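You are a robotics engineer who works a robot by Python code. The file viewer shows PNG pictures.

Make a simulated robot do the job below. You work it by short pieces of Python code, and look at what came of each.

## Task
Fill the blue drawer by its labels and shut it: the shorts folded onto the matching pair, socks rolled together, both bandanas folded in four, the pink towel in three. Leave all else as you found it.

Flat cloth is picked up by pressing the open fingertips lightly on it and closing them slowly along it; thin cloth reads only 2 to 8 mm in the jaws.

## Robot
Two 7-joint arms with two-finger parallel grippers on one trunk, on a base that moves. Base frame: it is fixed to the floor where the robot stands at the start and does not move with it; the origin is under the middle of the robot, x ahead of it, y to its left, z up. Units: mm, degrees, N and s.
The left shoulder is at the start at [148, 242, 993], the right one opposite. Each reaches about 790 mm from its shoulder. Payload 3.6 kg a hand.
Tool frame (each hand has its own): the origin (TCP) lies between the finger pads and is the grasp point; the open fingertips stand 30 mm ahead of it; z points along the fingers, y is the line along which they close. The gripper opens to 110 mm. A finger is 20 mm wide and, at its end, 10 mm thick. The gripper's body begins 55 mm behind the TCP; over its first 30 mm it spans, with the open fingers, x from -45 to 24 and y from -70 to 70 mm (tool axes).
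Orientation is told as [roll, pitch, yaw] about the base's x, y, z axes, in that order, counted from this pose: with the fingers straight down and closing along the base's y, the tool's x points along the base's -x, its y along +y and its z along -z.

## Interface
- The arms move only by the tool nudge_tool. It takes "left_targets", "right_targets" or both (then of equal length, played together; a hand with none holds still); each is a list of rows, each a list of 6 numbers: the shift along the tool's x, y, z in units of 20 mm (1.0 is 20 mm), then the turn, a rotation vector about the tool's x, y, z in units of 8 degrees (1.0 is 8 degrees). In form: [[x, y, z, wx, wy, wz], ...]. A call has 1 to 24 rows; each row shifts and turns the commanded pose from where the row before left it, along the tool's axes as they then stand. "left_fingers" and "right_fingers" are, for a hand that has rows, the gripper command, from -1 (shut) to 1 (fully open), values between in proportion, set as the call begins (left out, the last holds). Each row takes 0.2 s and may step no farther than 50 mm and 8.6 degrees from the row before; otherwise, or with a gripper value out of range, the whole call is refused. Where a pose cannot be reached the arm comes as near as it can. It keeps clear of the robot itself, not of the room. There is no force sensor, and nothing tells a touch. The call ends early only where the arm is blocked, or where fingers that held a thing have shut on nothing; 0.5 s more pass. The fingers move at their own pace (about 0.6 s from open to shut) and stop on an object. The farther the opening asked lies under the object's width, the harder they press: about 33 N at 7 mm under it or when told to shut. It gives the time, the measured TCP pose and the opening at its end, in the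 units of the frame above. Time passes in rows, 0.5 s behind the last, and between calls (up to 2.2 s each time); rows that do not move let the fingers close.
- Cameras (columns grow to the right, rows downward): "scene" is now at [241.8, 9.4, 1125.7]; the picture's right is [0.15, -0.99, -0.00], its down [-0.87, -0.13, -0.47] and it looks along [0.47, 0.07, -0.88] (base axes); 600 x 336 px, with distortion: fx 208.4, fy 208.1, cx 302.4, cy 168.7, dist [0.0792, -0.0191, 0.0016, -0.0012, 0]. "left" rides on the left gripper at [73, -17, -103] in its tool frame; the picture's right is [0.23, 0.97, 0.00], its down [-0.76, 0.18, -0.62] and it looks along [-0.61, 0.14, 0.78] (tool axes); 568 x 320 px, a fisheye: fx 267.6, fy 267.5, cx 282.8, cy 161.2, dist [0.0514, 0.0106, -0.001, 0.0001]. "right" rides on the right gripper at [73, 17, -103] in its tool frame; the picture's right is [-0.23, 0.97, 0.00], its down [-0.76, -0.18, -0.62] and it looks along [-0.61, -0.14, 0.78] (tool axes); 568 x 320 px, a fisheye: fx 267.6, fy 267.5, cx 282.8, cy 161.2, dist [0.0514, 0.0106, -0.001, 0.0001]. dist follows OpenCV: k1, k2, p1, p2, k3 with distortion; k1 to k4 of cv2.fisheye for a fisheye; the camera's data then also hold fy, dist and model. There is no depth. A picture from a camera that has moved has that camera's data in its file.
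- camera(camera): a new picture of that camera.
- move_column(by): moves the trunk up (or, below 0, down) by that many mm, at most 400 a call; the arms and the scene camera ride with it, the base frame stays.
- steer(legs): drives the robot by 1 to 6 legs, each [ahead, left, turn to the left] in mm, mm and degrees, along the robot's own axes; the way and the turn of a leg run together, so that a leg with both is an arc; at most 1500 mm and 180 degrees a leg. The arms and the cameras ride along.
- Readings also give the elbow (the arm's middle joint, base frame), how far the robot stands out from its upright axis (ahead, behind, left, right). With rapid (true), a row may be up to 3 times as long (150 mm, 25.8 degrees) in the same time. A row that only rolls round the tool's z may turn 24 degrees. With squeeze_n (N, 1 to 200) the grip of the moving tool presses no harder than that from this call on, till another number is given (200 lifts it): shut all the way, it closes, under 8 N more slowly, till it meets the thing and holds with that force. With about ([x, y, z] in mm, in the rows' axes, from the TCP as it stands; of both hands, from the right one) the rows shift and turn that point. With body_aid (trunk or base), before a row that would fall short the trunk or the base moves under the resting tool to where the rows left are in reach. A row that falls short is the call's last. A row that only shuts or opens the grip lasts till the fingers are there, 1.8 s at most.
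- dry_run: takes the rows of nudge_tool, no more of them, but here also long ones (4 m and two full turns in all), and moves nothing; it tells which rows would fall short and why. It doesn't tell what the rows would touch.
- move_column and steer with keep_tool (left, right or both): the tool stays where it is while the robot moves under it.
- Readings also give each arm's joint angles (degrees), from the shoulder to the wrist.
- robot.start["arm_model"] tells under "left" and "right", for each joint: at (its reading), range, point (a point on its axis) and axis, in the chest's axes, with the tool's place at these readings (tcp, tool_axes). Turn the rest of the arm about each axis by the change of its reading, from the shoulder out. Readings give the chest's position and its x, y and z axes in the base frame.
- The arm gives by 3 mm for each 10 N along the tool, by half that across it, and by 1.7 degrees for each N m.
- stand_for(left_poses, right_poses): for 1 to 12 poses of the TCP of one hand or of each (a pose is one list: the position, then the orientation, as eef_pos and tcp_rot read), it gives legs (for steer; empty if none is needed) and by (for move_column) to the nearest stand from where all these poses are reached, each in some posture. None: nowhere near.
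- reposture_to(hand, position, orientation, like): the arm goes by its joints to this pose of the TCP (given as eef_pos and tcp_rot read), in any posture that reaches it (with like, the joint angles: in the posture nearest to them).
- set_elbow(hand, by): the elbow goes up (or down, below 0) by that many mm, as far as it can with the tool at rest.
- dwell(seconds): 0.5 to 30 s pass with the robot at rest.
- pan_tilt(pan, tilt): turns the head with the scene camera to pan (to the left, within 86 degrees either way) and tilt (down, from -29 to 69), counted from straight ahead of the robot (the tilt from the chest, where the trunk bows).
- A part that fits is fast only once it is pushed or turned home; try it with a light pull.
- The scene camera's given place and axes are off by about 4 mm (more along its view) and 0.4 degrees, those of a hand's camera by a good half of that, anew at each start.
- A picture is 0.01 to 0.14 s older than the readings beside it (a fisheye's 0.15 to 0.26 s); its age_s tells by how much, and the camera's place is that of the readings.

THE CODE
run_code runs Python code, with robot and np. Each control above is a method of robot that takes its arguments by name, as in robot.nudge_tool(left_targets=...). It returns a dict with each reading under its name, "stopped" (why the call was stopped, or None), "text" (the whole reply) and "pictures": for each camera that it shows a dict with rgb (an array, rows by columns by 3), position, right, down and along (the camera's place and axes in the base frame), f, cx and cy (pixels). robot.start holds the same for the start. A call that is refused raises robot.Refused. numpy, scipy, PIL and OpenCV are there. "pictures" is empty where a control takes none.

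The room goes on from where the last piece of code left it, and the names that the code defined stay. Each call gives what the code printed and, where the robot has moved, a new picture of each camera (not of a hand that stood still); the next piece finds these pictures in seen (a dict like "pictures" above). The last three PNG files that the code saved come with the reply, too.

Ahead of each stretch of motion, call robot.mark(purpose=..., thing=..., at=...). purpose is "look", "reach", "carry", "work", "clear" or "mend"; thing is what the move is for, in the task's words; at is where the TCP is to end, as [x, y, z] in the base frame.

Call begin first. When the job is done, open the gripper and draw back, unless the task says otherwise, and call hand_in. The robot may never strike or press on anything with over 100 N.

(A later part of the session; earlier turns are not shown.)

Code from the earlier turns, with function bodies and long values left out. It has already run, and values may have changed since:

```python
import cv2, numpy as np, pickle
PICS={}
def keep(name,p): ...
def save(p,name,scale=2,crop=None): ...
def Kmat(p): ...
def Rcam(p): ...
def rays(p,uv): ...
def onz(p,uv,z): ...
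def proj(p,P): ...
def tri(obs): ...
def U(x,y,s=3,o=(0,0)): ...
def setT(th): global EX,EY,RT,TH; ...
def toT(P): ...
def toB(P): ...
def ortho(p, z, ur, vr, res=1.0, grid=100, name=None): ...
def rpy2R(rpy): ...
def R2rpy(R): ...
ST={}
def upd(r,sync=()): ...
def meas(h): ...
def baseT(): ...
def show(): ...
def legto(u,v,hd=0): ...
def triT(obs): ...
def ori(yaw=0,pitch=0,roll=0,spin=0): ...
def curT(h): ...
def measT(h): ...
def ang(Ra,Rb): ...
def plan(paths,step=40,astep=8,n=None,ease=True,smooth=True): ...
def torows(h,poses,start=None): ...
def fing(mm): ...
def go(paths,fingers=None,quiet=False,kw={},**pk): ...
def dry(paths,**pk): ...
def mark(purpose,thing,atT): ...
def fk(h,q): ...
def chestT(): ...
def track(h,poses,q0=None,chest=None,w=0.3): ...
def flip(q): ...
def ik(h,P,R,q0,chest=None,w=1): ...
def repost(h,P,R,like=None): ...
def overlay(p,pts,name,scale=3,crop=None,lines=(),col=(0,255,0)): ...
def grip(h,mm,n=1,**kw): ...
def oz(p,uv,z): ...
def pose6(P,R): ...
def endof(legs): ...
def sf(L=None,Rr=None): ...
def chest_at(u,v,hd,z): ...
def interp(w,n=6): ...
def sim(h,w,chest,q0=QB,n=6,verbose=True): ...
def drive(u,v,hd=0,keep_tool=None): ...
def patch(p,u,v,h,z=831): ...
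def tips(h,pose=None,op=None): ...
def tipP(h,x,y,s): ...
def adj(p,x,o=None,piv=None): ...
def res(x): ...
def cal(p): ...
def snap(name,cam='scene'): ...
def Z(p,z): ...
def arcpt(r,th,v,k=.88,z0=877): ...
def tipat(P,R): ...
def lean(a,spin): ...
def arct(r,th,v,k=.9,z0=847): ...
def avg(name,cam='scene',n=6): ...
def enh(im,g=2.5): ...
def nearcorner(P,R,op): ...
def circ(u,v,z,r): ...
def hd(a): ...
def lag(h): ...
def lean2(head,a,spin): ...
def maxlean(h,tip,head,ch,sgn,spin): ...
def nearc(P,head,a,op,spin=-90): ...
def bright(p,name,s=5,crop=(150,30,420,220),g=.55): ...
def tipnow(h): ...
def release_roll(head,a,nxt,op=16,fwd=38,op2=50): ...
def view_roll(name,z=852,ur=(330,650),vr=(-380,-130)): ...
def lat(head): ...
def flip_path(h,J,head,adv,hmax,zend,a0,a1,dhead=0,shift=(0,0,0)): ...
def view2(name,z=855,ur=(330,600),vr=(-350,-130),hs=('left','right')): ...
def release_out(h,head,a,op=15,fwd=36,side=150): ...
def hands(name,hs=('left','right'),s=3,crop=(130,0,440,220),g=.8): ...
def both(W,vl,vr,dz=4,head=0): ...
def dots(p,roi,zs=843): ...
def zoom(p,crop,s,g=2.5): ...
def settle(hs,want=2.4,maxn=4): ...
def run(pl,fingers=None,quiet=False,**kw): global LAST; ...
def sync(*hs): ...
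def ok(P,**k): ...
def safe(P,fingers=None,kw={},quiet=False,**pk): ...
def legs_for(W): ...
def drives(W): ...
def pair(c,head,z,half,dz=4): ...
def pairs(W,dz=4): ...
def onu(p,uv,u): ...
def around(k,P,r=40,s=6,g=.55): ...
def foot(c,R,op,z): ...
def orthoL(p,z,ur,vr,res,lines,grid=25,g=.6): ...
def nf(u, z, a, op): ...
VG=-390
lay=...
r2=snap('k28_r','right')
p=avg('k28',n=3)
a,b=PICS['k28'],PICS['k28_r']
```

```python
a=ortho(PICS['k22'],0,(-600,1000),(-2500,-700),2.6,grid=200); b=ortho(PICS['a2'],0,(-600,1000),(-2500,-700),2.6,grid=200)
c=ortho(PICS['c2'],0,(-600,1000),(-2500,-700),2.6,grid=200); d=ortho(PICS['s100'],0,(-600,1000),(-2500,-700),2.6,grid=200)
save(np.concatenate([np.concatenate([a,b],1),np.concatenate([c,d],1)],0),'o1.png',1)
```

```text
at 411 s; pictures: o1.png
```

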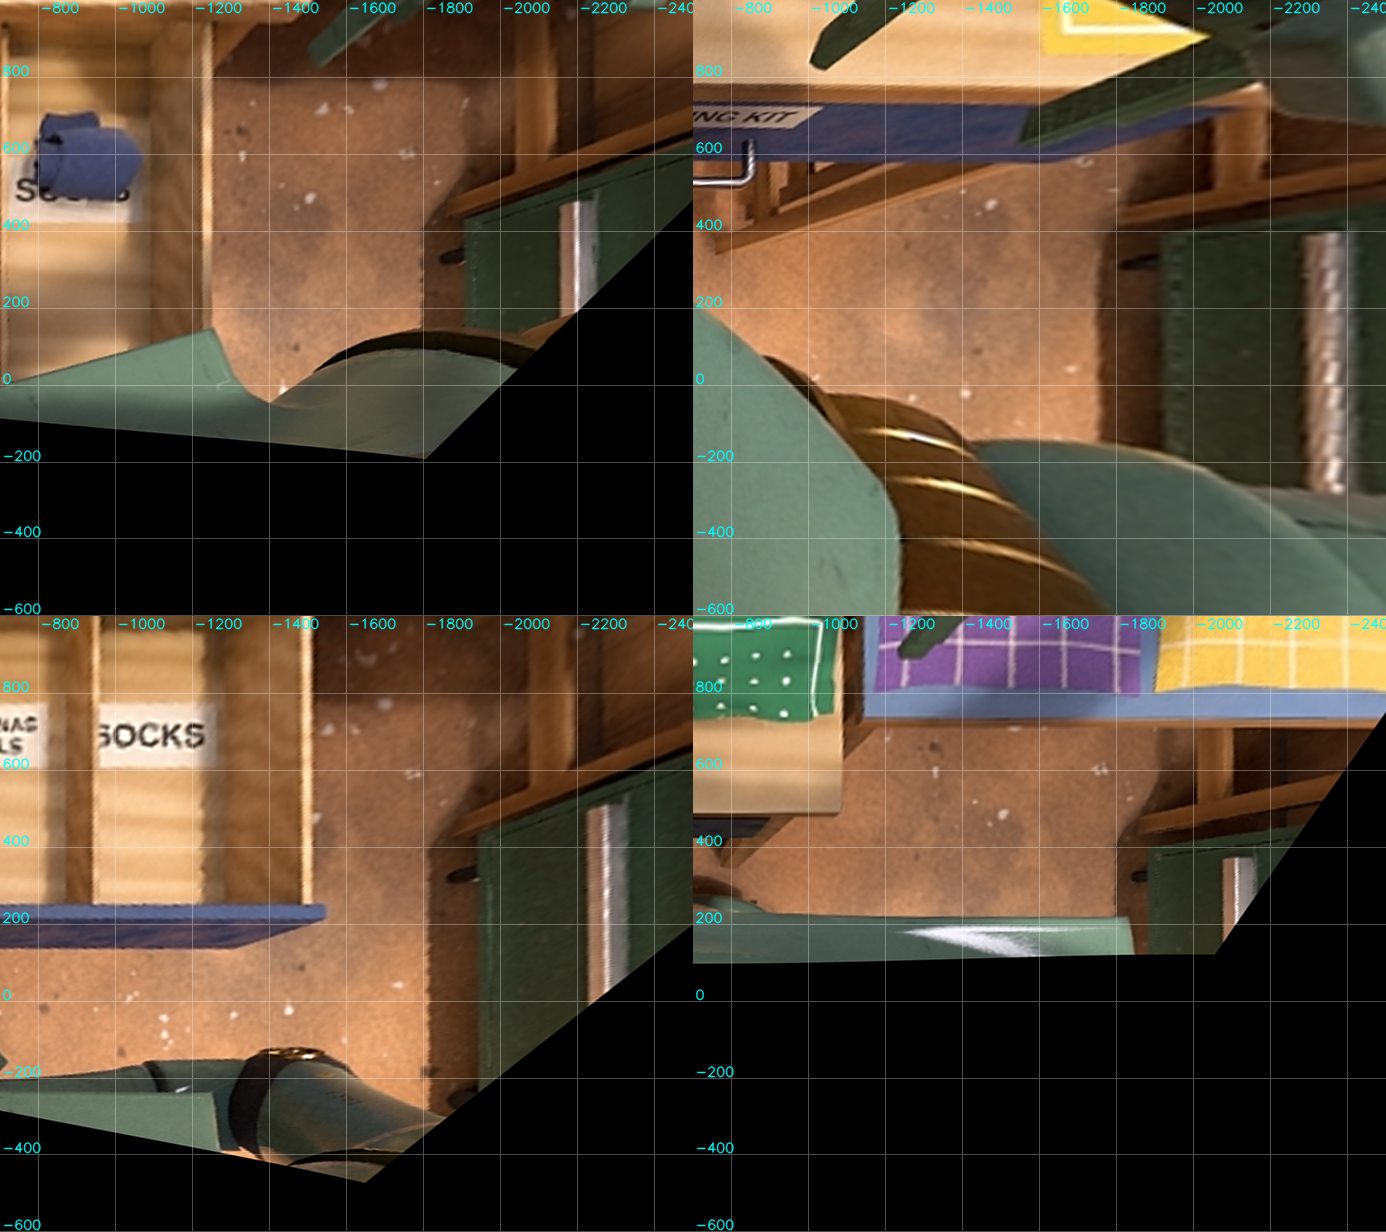

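```python
def orthoV(p,v,ur,zr,res):
    us=np.arange(ur[1],ur[0],-res); zs=np.arange(zr[1],zr[0],-res); Uu,Zz=np.meshgrid(us,zs)
    uv=proj(p,toB(np.c_[Uu.ravel(),np.full(Uu.size,v),Zz.ravel()])).astype(np.float32)
    im=cv2.remap(np.ascontiguousarray(p['rgb']),uv[:,0].reshape(Uu.shape),uv[:,1].reshape(Uu.shape),cv2.INTER_CUBIC)
    for z in range(0,zr[1],200):
        y=int((zr[1]-z)/res); cv2.line(im,(0,y),(im.shape[1],y),(255,255,255),1); cv2.putText(im,str(z),(2,y-2),0,.45,(0,255,255),1)
    for u in range(-600,ur[1],200):
        x=int((ur[1]-u)/res); cv2.line(im,(x,0),(x,im.shape[0]),(255,255,255),1); cv2.putText(im,str(u),(x+2,12),0,.45,(0,255,255),1)
    return im
save(np.concatenate([orthoV(PICS[k],-1800,(-500,700),(0,1400),2.5) for k in ('a1','a2','k8_r' if 0 else 'k22_r')],1),'o1.png',1)
```

```text
Traceback (most recent call last):
  File "code147", line 10, in <module>
    save(np.concatenate([orthoV(PICS[k],-1800,(-500,700),(0,1400),2.5) for k in ('a1','a2','k8_r' if 0 else 'k22_r')],1),'o1.png',1)
                                ~~~~^^^
KeyError: 'k22_r'
at 411 s; pictures: none, as the robot has not moved
```

```python
save(np.concatenate([orthoV(PICS[k],-1800,(-500,700),(0,1400),2.5) for k in ('a1','a2','k22')],1),'o1.png',1)
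```

```text
at 411 s; pictures: o1.png
```

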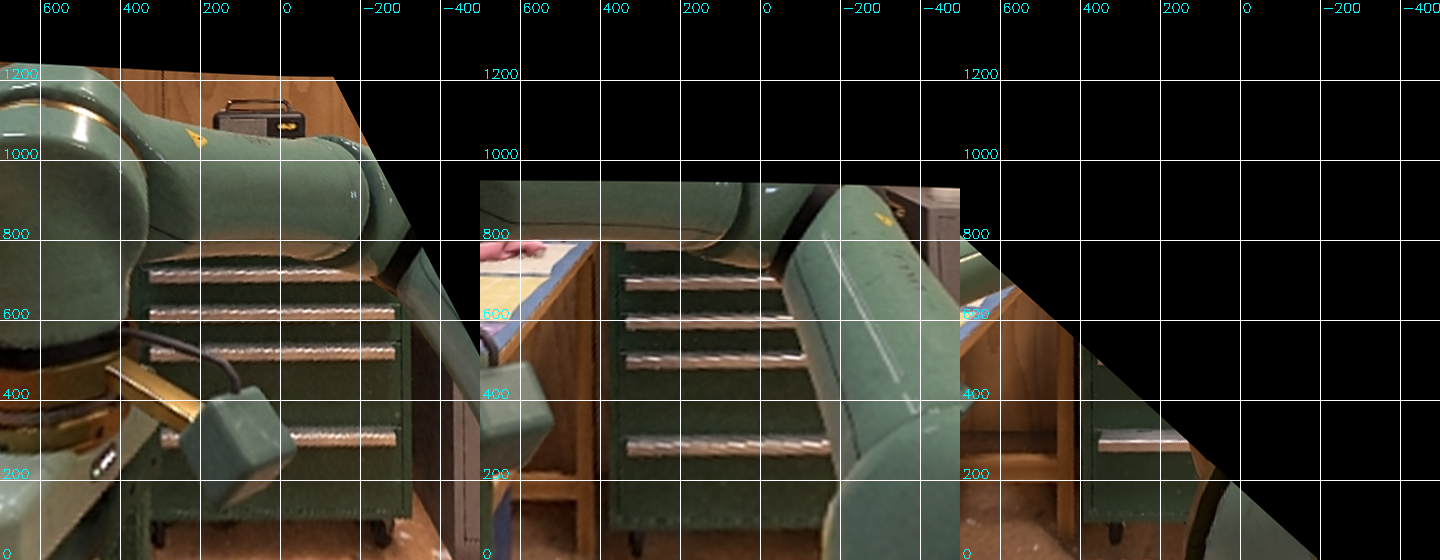

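```python
def relT(a,l,z,b=None):
    u,v,h=baseT() if b is None else b; return np.array([u,v,0])+a*hd(h)+l*lat(h)+[0,0,z]
print(hd(15),lat(15))
mark('reach','pink towel',(620,-1500,890))
P={'right':[((170,-480,940),lean2(0,8,-90)),((185,-680,970),ori(0,0,0,-90)),(relT(250,-450,970),ori(0,0,0,-90))]}
o=sim('right',[curT('right')]+P['right'],chestT(),q0=ST['right_joint angles'])
safe(P,{'right':45})
```

```text
[0.966 0.259 0.   ] [-0.259  0.966  0.   ]
    right [  76.   26.  -90.  106.  114. -102.   37.] err 0.0 0.0 elb [ 195. -682. 1062.]
    right [  90.   44.  -90.  123.  123. -107.   38.] err 0.0 0.0 elb [ 191. -769. 1140.]
    right [  90.   85.  -85.  136.  121. -107.    9.] err 0.0 0.0 elb [  38. -929. 1171.]
    right [ 83. 114. -82. 138. 118. -97. -21.] err 0.0 0.0 elb [-110. -956. 1208.]
rows 13 every row is in reach
t 413.6 stopped None baseT [-232.9 -431.4   15.4] chestT [-176. -417. 1180.] bow 8.9 trunk [-293.0, 470.0] out [380.0, 310.0, 560.0, 600.0]
  left T [  28.8 -139.5  975.4] cmd-meas [ 0.2 -0.1 -0.1] z [ 0.  0. -1.] y [0.96 0.27 0.  ] open 30.2 elb [-112.  106. 1105.] q [  74.   57.  -65.  142.  130. -129.   38.]
  right T [ 127.3 -799.2  970.4] cmd-meas [ 0.2  0.4 -0.4] z [ 0.  0. -1.] y [-1. -0. -0.] open 45.0 elb [-111. -956. 1213.] q [ 81. 115. -81. 138. 118. -95. -22.]
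at 414 s; pictures: scene, right
```

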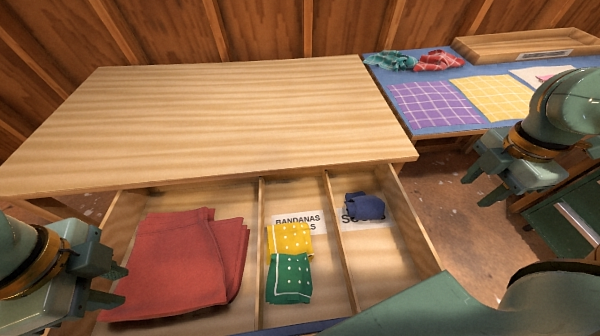

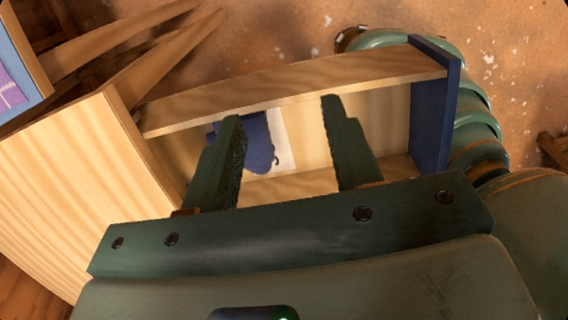

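```python
drives([(-245,-950,8),(165,-1145,0)])
upd(robot.pan_tilt(pan=-30,tilt=48),('left','right'))
p=avg('l1',n=8); save(p,'m.png',6,crop=(250,70,470,230))
save(orthoL(p,855,(400,780),(-1780,-1380),.4,[],grid=50,g=1),'o1.png',1)
```

```text
t 421.9 stopped None baseT [  170.2 -1140.7    -0.2] chestT [  227. -1142.  1180.] bow 8.9 trunk [-293.0, 470.0] out [380.0, 310.0, 560.0, 600.0]
  left T [ 497.5 -928.5  975.5] cmd-meas [0. 0. 0.] z [ 0.  0. -1.] y [1.   0.01 0.  ] open 30.2 elb [ 427. -654. 1105.] q [  74.   57.  -65.  142.  130. -129.   38.]
  right T [  419.4 -1590.4   970.4] cmd-meas [0. 0. 0.] z [ 0.  0. -1.] y [-0.97  0.26 -0.  ] open 45.0 elb [  149. -1679.  1213.] q [ 81. 115. -81. 138. 118. -95. -22.]
at 423 s; pictures: scene, right, left, m.png, o1.png
```

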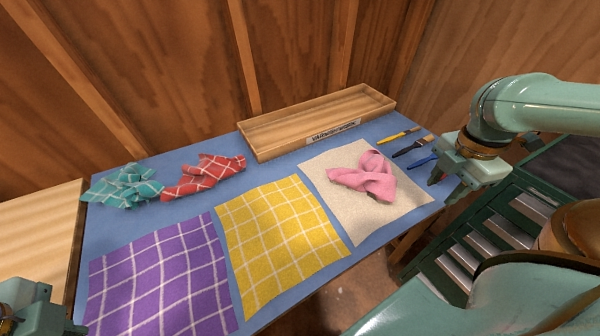

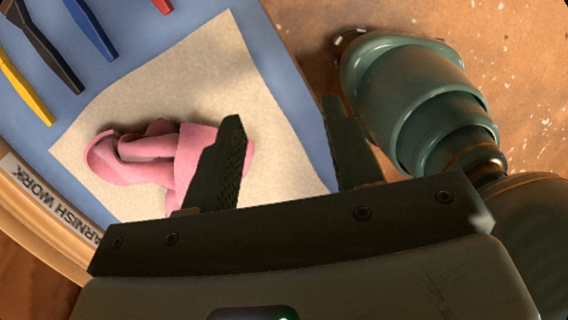

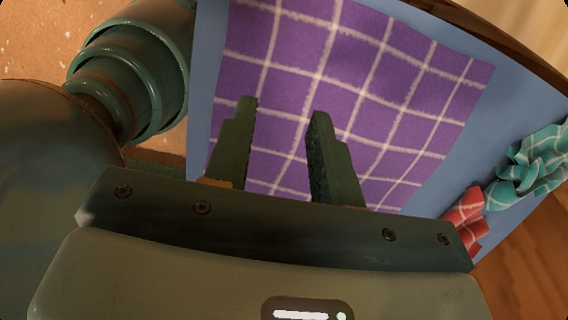

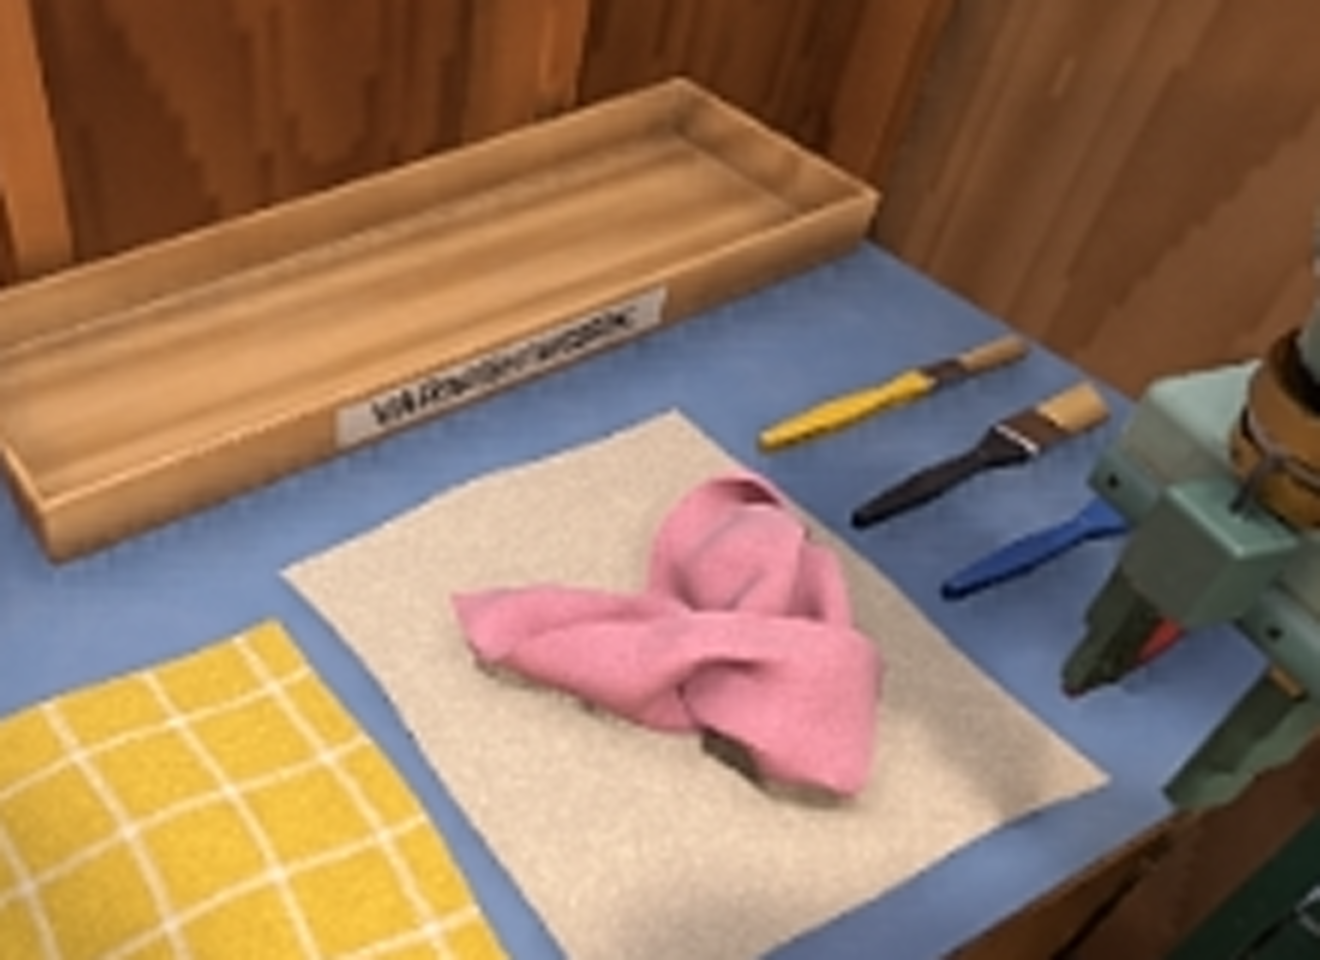

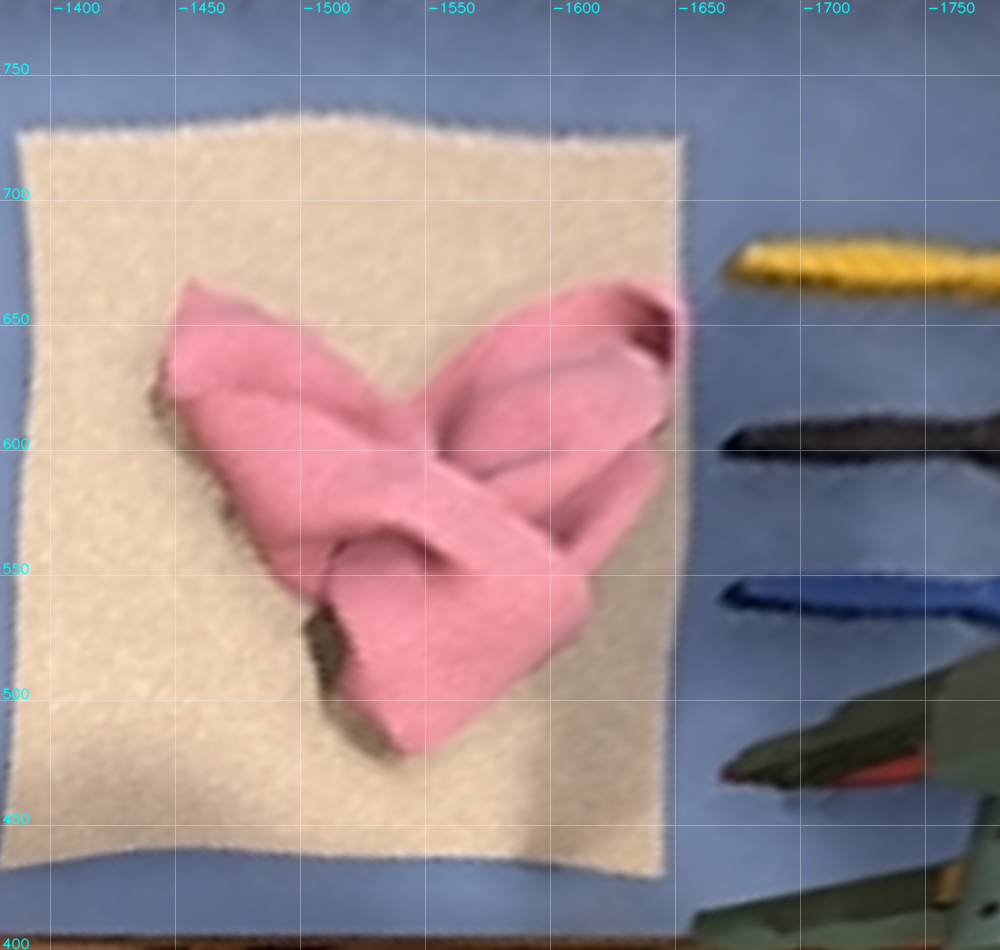

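```python
r=avg('l1_r','right',8); im=enh(r['rgb'],1.5); save(im,'m.png',6,crop=(60,90,270,230))
save(enh(PICS['l1']['rgb'],1.8),'m2.png',12,crop=(318,140,408,212))
ims=[around(k,(580,-1560,860),32,6,1) for k in ('c1','k2','k13','k22','k28','k25')]
save(np.concatenate([np.concatenate(ims[:3],1),np.concatenate(ims[3:],1)],0),'o1.png',1)
```

```text
at 423 s; pictures: m.png, m2.png, o1.png
```

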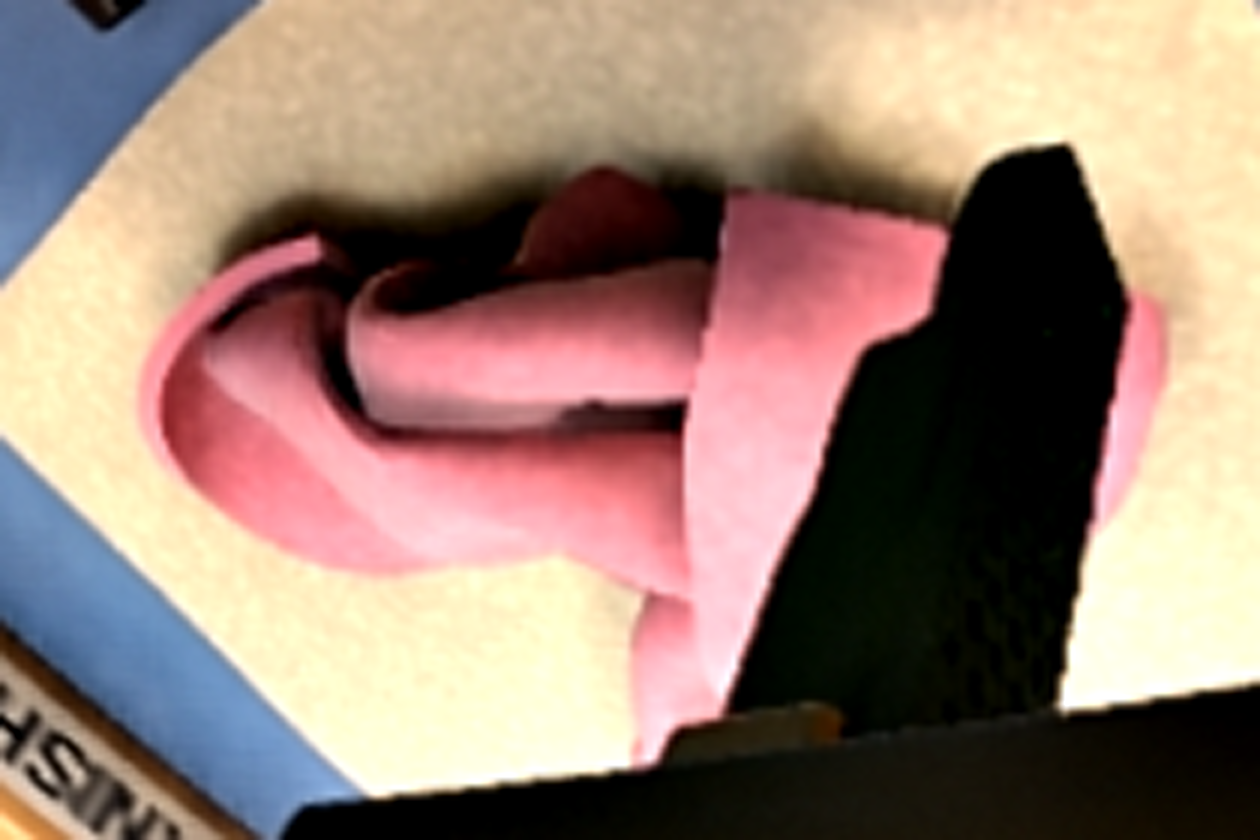

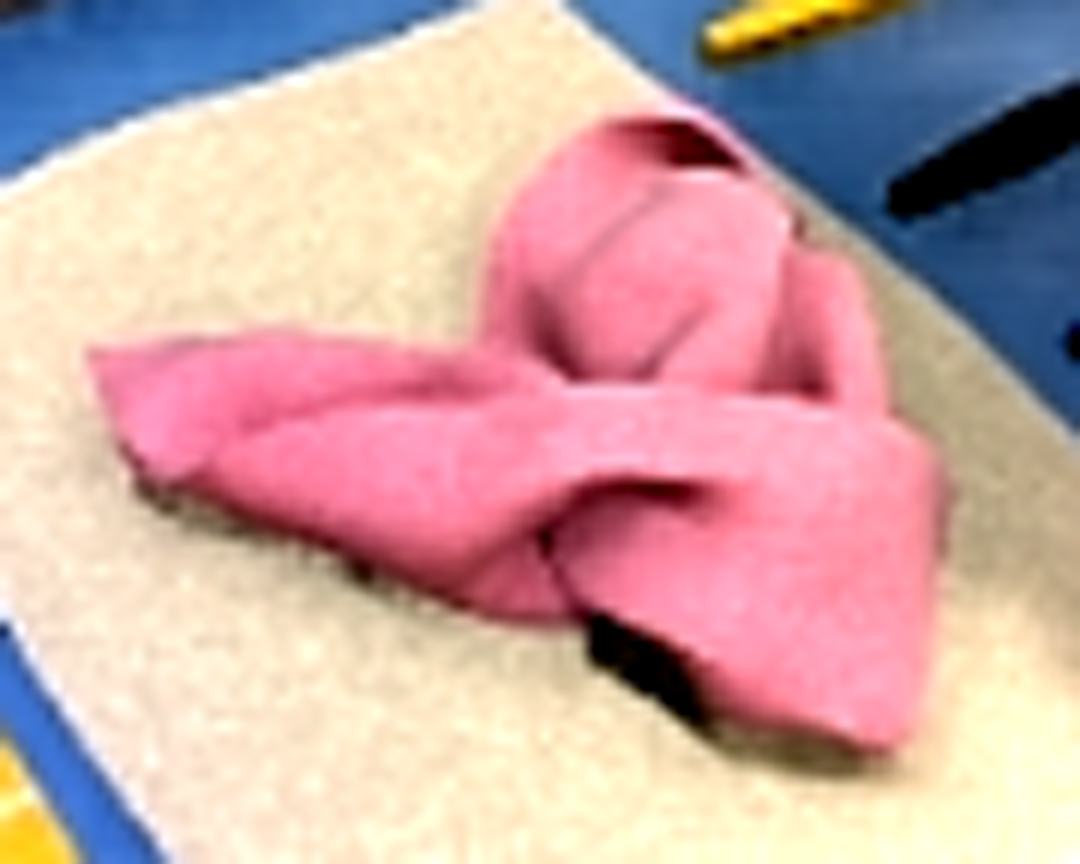

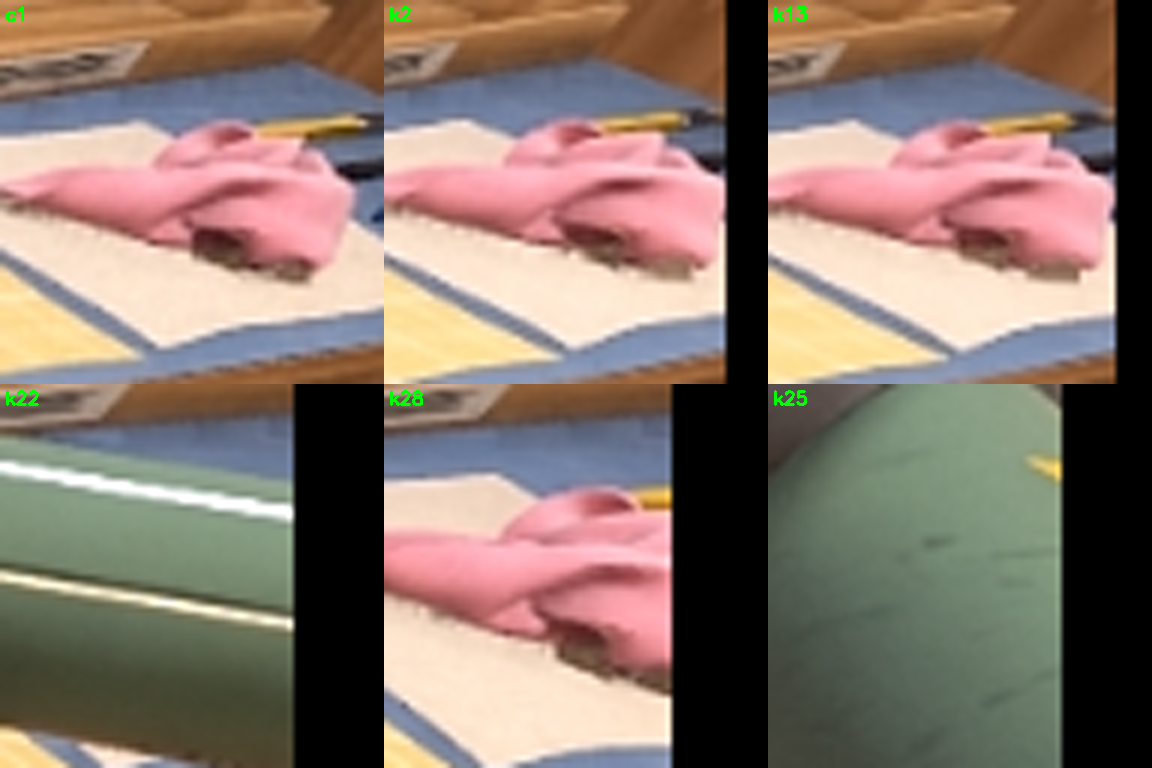

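```python
mark('reach','pink towel',(570,-1575,975))
P={'right':[((500,-1590,975),ori(15,0,0,-90)),((572,-1578,972),ori(48,0,0,-90))]}
o=sim('right',[curT('right')]+P['right'],chestT(),q0=ST['right_joint angles'])
safe(P,{'right':105})
r=avg('l2_r','right',6); save(enh(r['rgb'],1.4),'m.png',3.5,crop=(100,0,460,230))
```

```text
right [ 68. 116. -72. 138. 117. -87. -25.] err 0.0 0.0 elb [  155. -1676.  1242.]
    right [ 64.  99. -61. 125. 121. -99. -47.] err 0.0 0.0 elb [  233. -1696.  1202.]
    right [  66.   83.  -57.  113.  123. -112.  -73.] err 0.0 0.0 elb [  305. -1691.  1157.]
rows 9 every row is in reach
t 425.2 stopped None baseT [  170.2 -1140.7    -0.2] chestT [  227. -1142.  1180.] bow 8.9 trunk [-293.0, 470.0] out [470.0, 310.0, 560.0, 610.0]
  left T [ 497.7 -928.2  975.4] cmd-meas [-0.2 -0.   0. ] z [ 0.  0. -1.] y [1.   0.01 0.  ] open 30.2 elb [ 427. -654. 1105.] q [  74.   57.  -65.  142.  130. -129.   38.]
  right T [  572.4 -1577.5   971.5] cmd-meas [-0.4 -0.5  0.5] z [-0. -0. -1.] y [-0.67 -0.74  0.  ] open 104.8 elb [  306. -1691.  1165.] q [  80.   84.  -73.  113.  123. -109.  -74.]
at 425 s; pictures: scene, right, m.png
```

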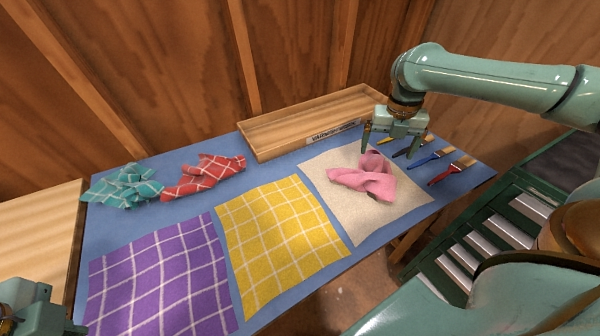

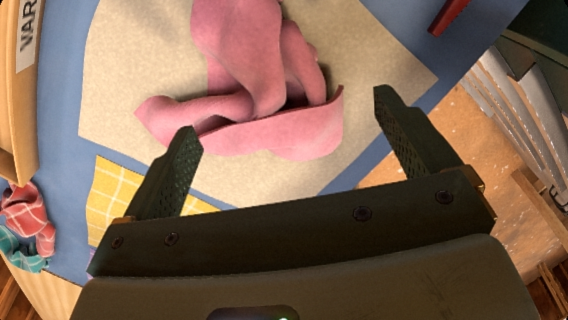

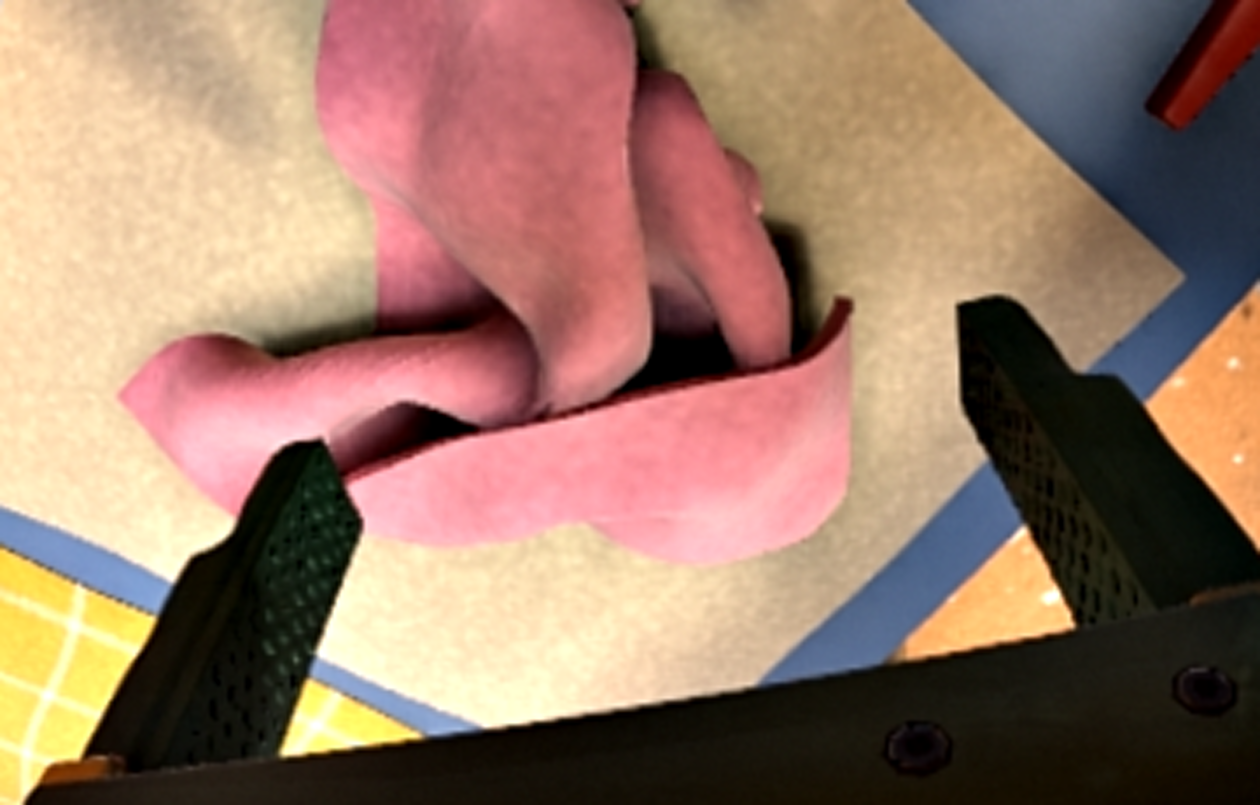

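```python
s,r1,r2=PICS['l1'],PICS['l1_r'],PICS['l2_r']
S_=lambda x,y:U(x,y,12,(318,140)); R1_=lambda x,y:U(x,y,6,(60,90)); R2_=lambda x,y:U(x,y,3.5,(100,0))
print('B',triT([(r1,R1_(728,190)),(r2,R2_(848,300))]))
print('A',triT([(s,S_(85,350)),(r2,R2_(119,398))]))
print('front',triT([(s,S_(893,750)),(r1,R1_(1150,293))]),triT([(s,S_(893,750)),(r2,R2_(850,492))]))
print('cream FR',triT([(s,U(1110,778,6,(250,70))),(r2,R2_(1185,275))]))
r2f=r2['rgb']; save(r2,'m2.png',2)
print('cream BL',triT([(s,U(280,573,6,(250,70))),(r2,(79,133))]))
print('brush',triT([(s,U(945,592,6,(250,70))),(r1,(111,60))]))
B=triT([(r1,R1_(728,190)),(r2,R2_(848,300))])[0]
# epipolar search for edge points: rays from r2 drawn in r1 and scene
def ray(p,uv,zs): return [oz(p,[uv],z)[0] for z in zs]
pts=[(830,335),(800,366),(740,374),(640,392),(560,415),(460,436),(380,462)]
L=[ray(r2,R2_(*q),np.arange(840,921,10)) for q in pts]
overlay(r1,np.concatenate(L[:4]),'m.png',6,(110,100,270,230))
overlay(s,np.concatenate([L[2],L[4],L[6]]),'o1.png',12,(318,140,408,212))
```

```text
B (array([  523.6, -1597.1,   863.5]), [0.5, 0.5])
A (array([  672.2, -1458.1,   849.9]), [0.6, 0.6])
front (array([  478.9, -1543.1,   854.2]), [0.7, 0.7]) (array([  478.4, -1548.6,   848.8]), [2.2, 2.2])
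cream FR (array([  435. , -1662.9,   835. ]), [1.4, 1.4])
cream BL (array([  732.1, -1389.9,   847.4]), [0.1, 0.1])
brush (array([  549.2, -1681.3,   848.3]), [2.7, 2.7])
at 425 s; pictures: m2.png, m.png, o1.png
```

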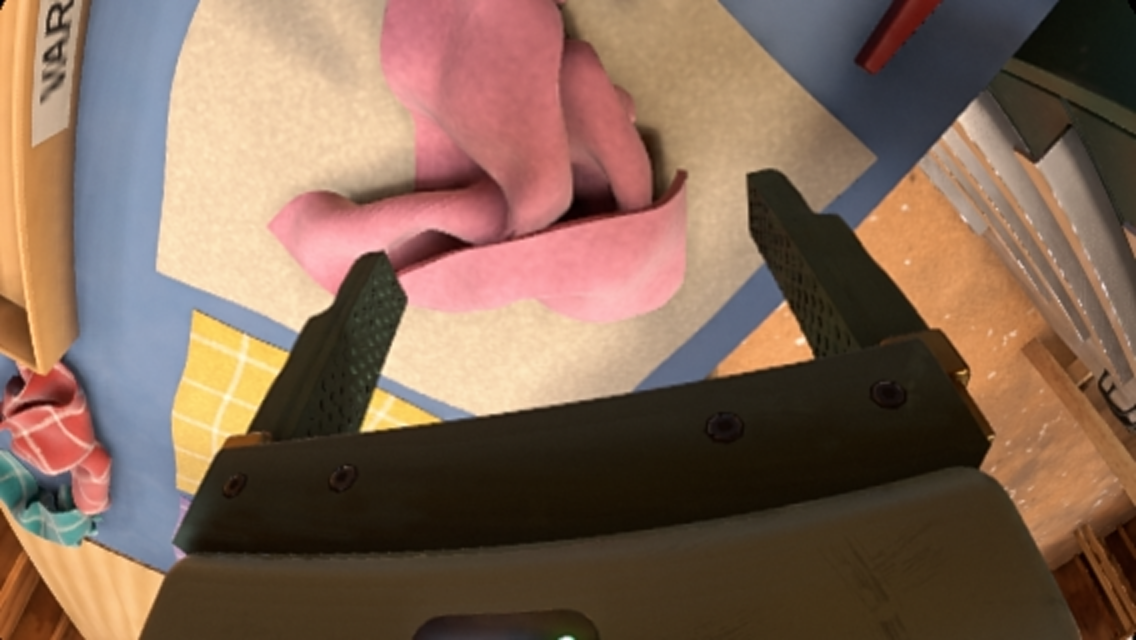

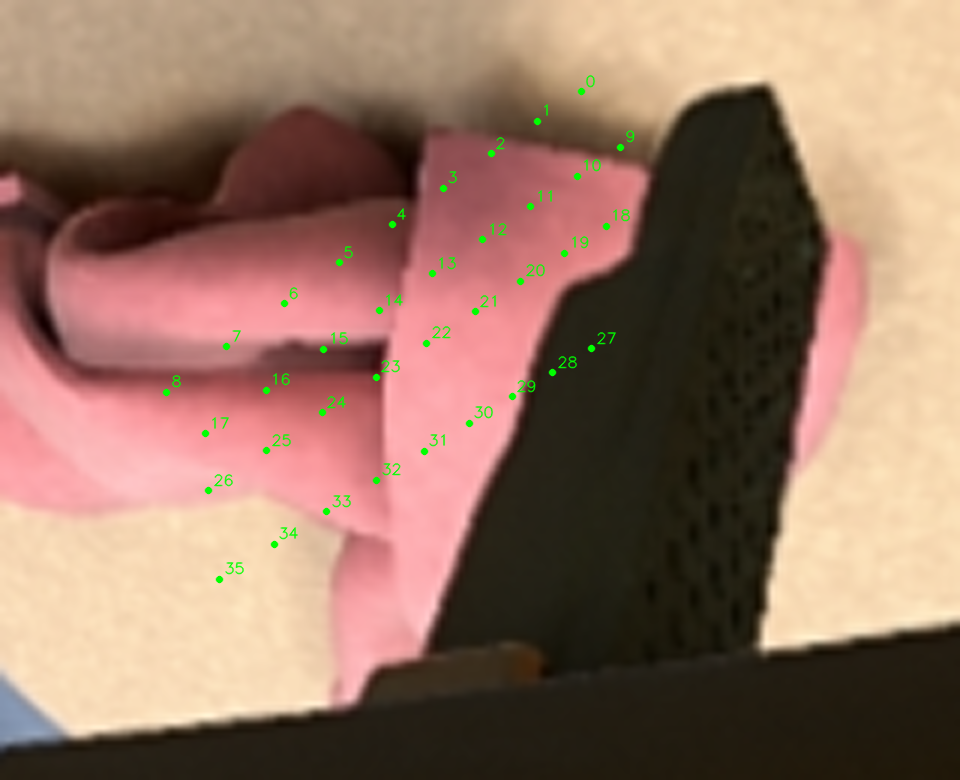

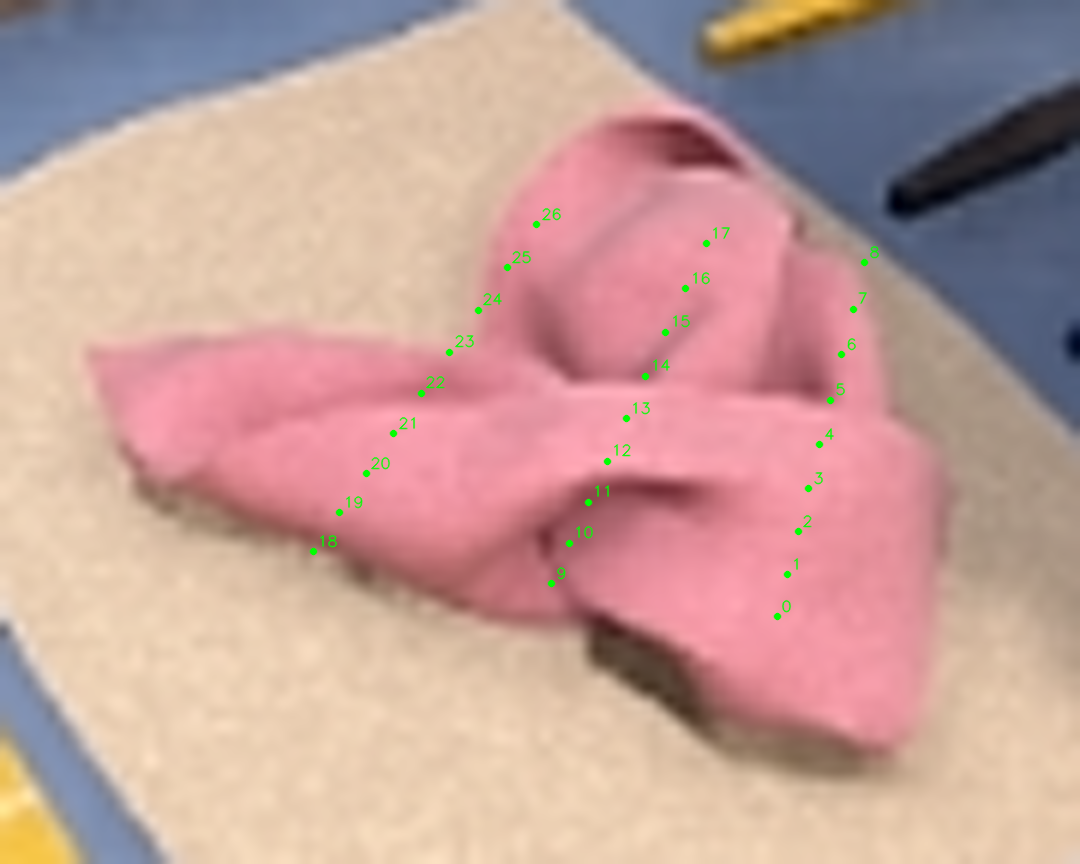

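```python
E=[B]+[oz(r2,[R2_(*q)],z)[0] for q,z in zip(pts,(875,886,888,889,887,883,879))]
F=np.array([478.6,-1545,852.])
w=(F-B)[:2]; w/=np.linalg.norm(w); n=np.array([w[1],-w[0]]); print(np.degrees(np.arctan2(w[1],w[0])),n)
for e in E: print(e,'along wall',round(float((e-B)[:2]@w),1),'inside',round(float((e-B)[:2]@n),1))
for z in (860,870,880):
    for q in [(792,340),(760,330),(735,340)]:
        e=oz(r2,[R2_(*q)],z)[0]; print('ridge',q,z,round(float((e-B)[:2]@w),1),round(float((e-B)[:2]@n),1))
```

```text
130.81794694601223 [0.757 0.654]
[  523.6 -1597.1   863.5] along wall 0.0 inside 0.0
[  526.2 -1590.6   875. ] along wall 3.2 inside 6.2
[  531.6 -1583.4   886. ] along wall 5.1 inside 15.0
[  542.2 -1574.7   888. ] along wall 4.8 inside 28.7
[  558.  -1558.7   889. ] along wall 6.6 inside 51.1
[  569.1 -1542.6   887. ] along wall 11.5 inside 70.1
[  585.  -1522.3   883. ] along wall 16.5 inside 95.4
[  597.8 -1501.9   879. ] along wall 23.5 inside 118.4
ridge (792, 340) 860 10.9 13.2
ridge (760, 330) 860 7.4 21.2
ridge (735, 340) 860 9.6 27.6
ridge (792, 340) 870 6.2 14.6
ridge (760, 330) 870 2.8 22.1
ridge (735, 340) 870 5.0 28.2
ridge (792, 340) 880 1.4 15.9
ridge (760, 330) 880 -1.7 23.1
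ridge (735, 340) 880 0.2 28.8
at 425 s; pictures: none, as the robot has not moved
```

```python
Ra=ori(-32,0,0,-90)
mark('reach','pink towel',(650,-1478,880))
P={'right':[((630,-1510,960),ori(-5,0,0,-90)),((648,-1480,930),Ra)]}
safe(P,{'right':50})
r3=avg('l3_r','right',6); save(enh(r3['rgb'],1.4),'m.png',3.5,crop=(100,0,460,230))
```

```text
rows 11 every row is in reach
t 427.7 stopped None baseT [  170.2 -1140.7    -0.2] chestT [  227. -1142.  1180.] bow 8.9 trunk [-293.0, 470.0] out [540.0, 310.0, 560.0, 570.0]
  left T [ 497.7 -928.2  975.4] cmd-meas [-0.2 -0.   0. ] z [ 0.  0. -1.] y [1.   0.01 0.  ] open 30.2 elb [ 427. -654. 1105.] q [  73.   57.  -65.  142.  130. -129.   38.]
  right T [  648.2 -1479.9   929.6] cmd-meas [-0.2 -0.1  0.4] z [-0. -0. -1.] y [-0.85  0.53  0.  ] open 50.0 elb [  413. -1647.  1144.] q [  87.   62.  -85.  104.  116. -104.   16.]
at 428 s; pictures: scene, right, m.png
```

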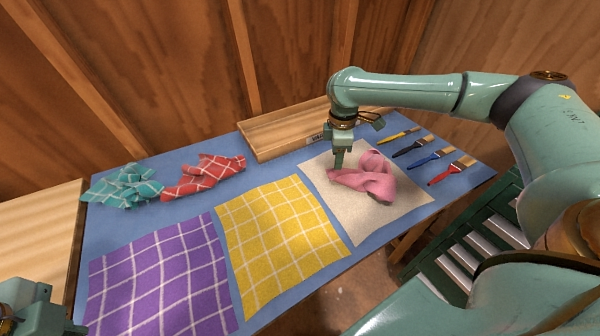

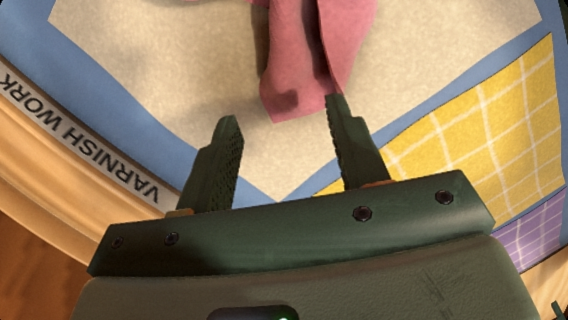

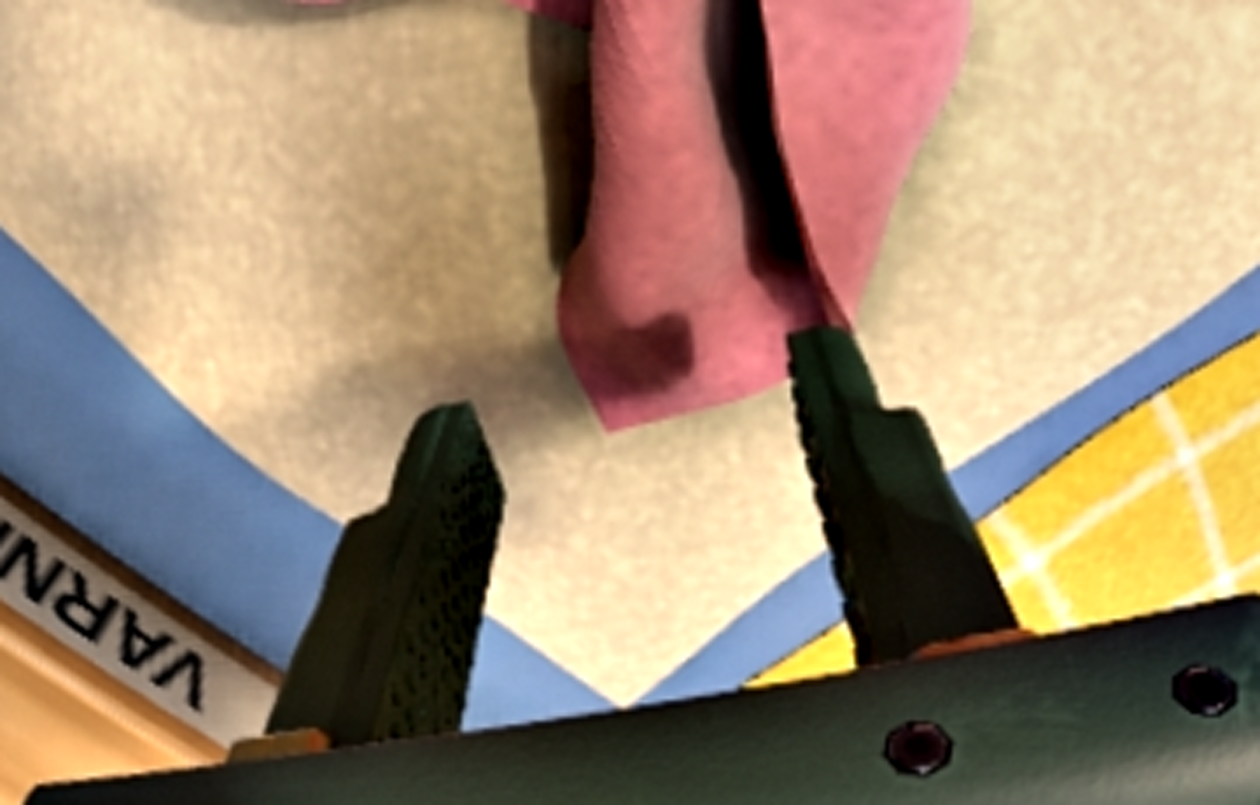

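```python
print('A',triT([(r2,R2_(119,398)),(r3,R2_(608,431))]),triT([(s,S_(85,350)),(r3,R2_(608,431))]))
print('lobe',triT([(r2,R2_(190,338)),(r3,R2_(558,310))]),'notch',triT([(r2,R2_(272,358)),(r3,R2_(586,232))]))
print('cream BL',triT([(r2,(79,133)),(r3,R2_(625,708))]),'cream BR',triT([(s,U(676,410,6,(250,70))),(r3,(48,20))]))
c=np.array([646,-1478.])
save(np.concatenate([orthoL(p_,856,(580,710),(-1560,-1420),.25,foot(c,Ra,46,856),g=1) for p_ in (r3,r2)],1),'o1.png',1)
```

```text
A (array([  669.3, -1468.3,   862.9]), [0.1, 0.1]) (array([  676.7, -1461.5,   844. ]), [0.8, 0.8])
lobe (array([  658.1, -1492.8,   857. ]), [0.2, 0.2]) notch (array([  637.6, -1502.3,   863.8]), [3.1, 3.1])
cream BL (array([  721.5, -1412.7,   868.8]), [0.7, 0.7]) cream BR (array([  728.8, -1660.7,   846.8]), [1.2, 1.2])
at 428 s; pictures: o1.png
```

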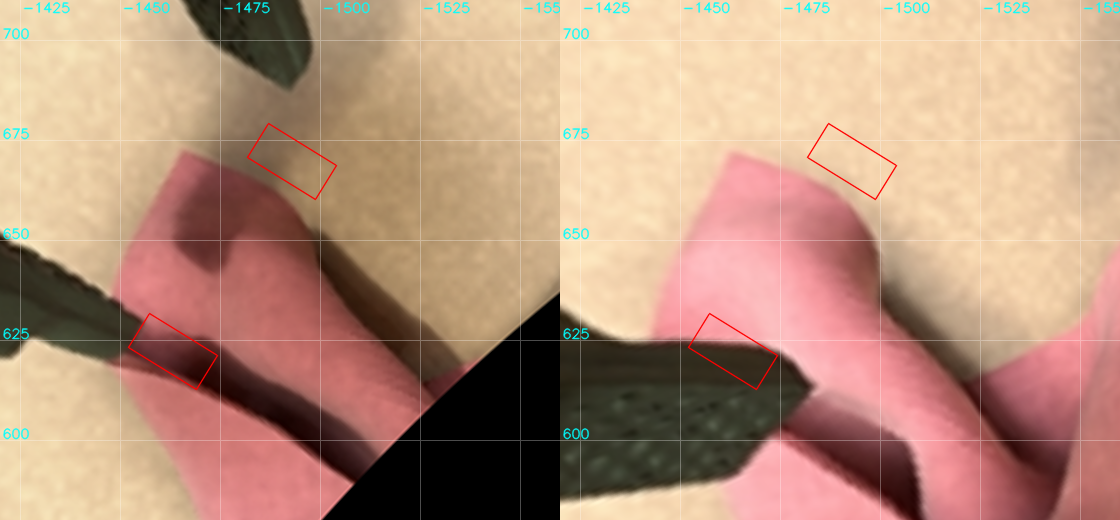

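```python
c=np.array([646.5,-1479.]); mark('reach','pink towel',Z(c,880))
safe({'right':[(Z(c,884),Ra)]},step=15,quiet=True); print(lag('right'))
r4=snap('l4_r','right'); save(enh(r4['rgb'],1.4),'m.png',3.5,crop=(100,0,460,230))
print('A',triT([(r3,R2_(608,431)),(s,S_(85,350))]))
p=avg('l4',n=4); save(enh(p['rgb'],1.5),'m2.png',12,crop=(308,140,398,212))
```

```text
rows 5 every row is in reach
-0.6000000000000227
A (array([  676.7, -1461.5,   844. ]), [0.8, 0.8])
at 429 s; pictures: scene, right, m.png, m2.png
```

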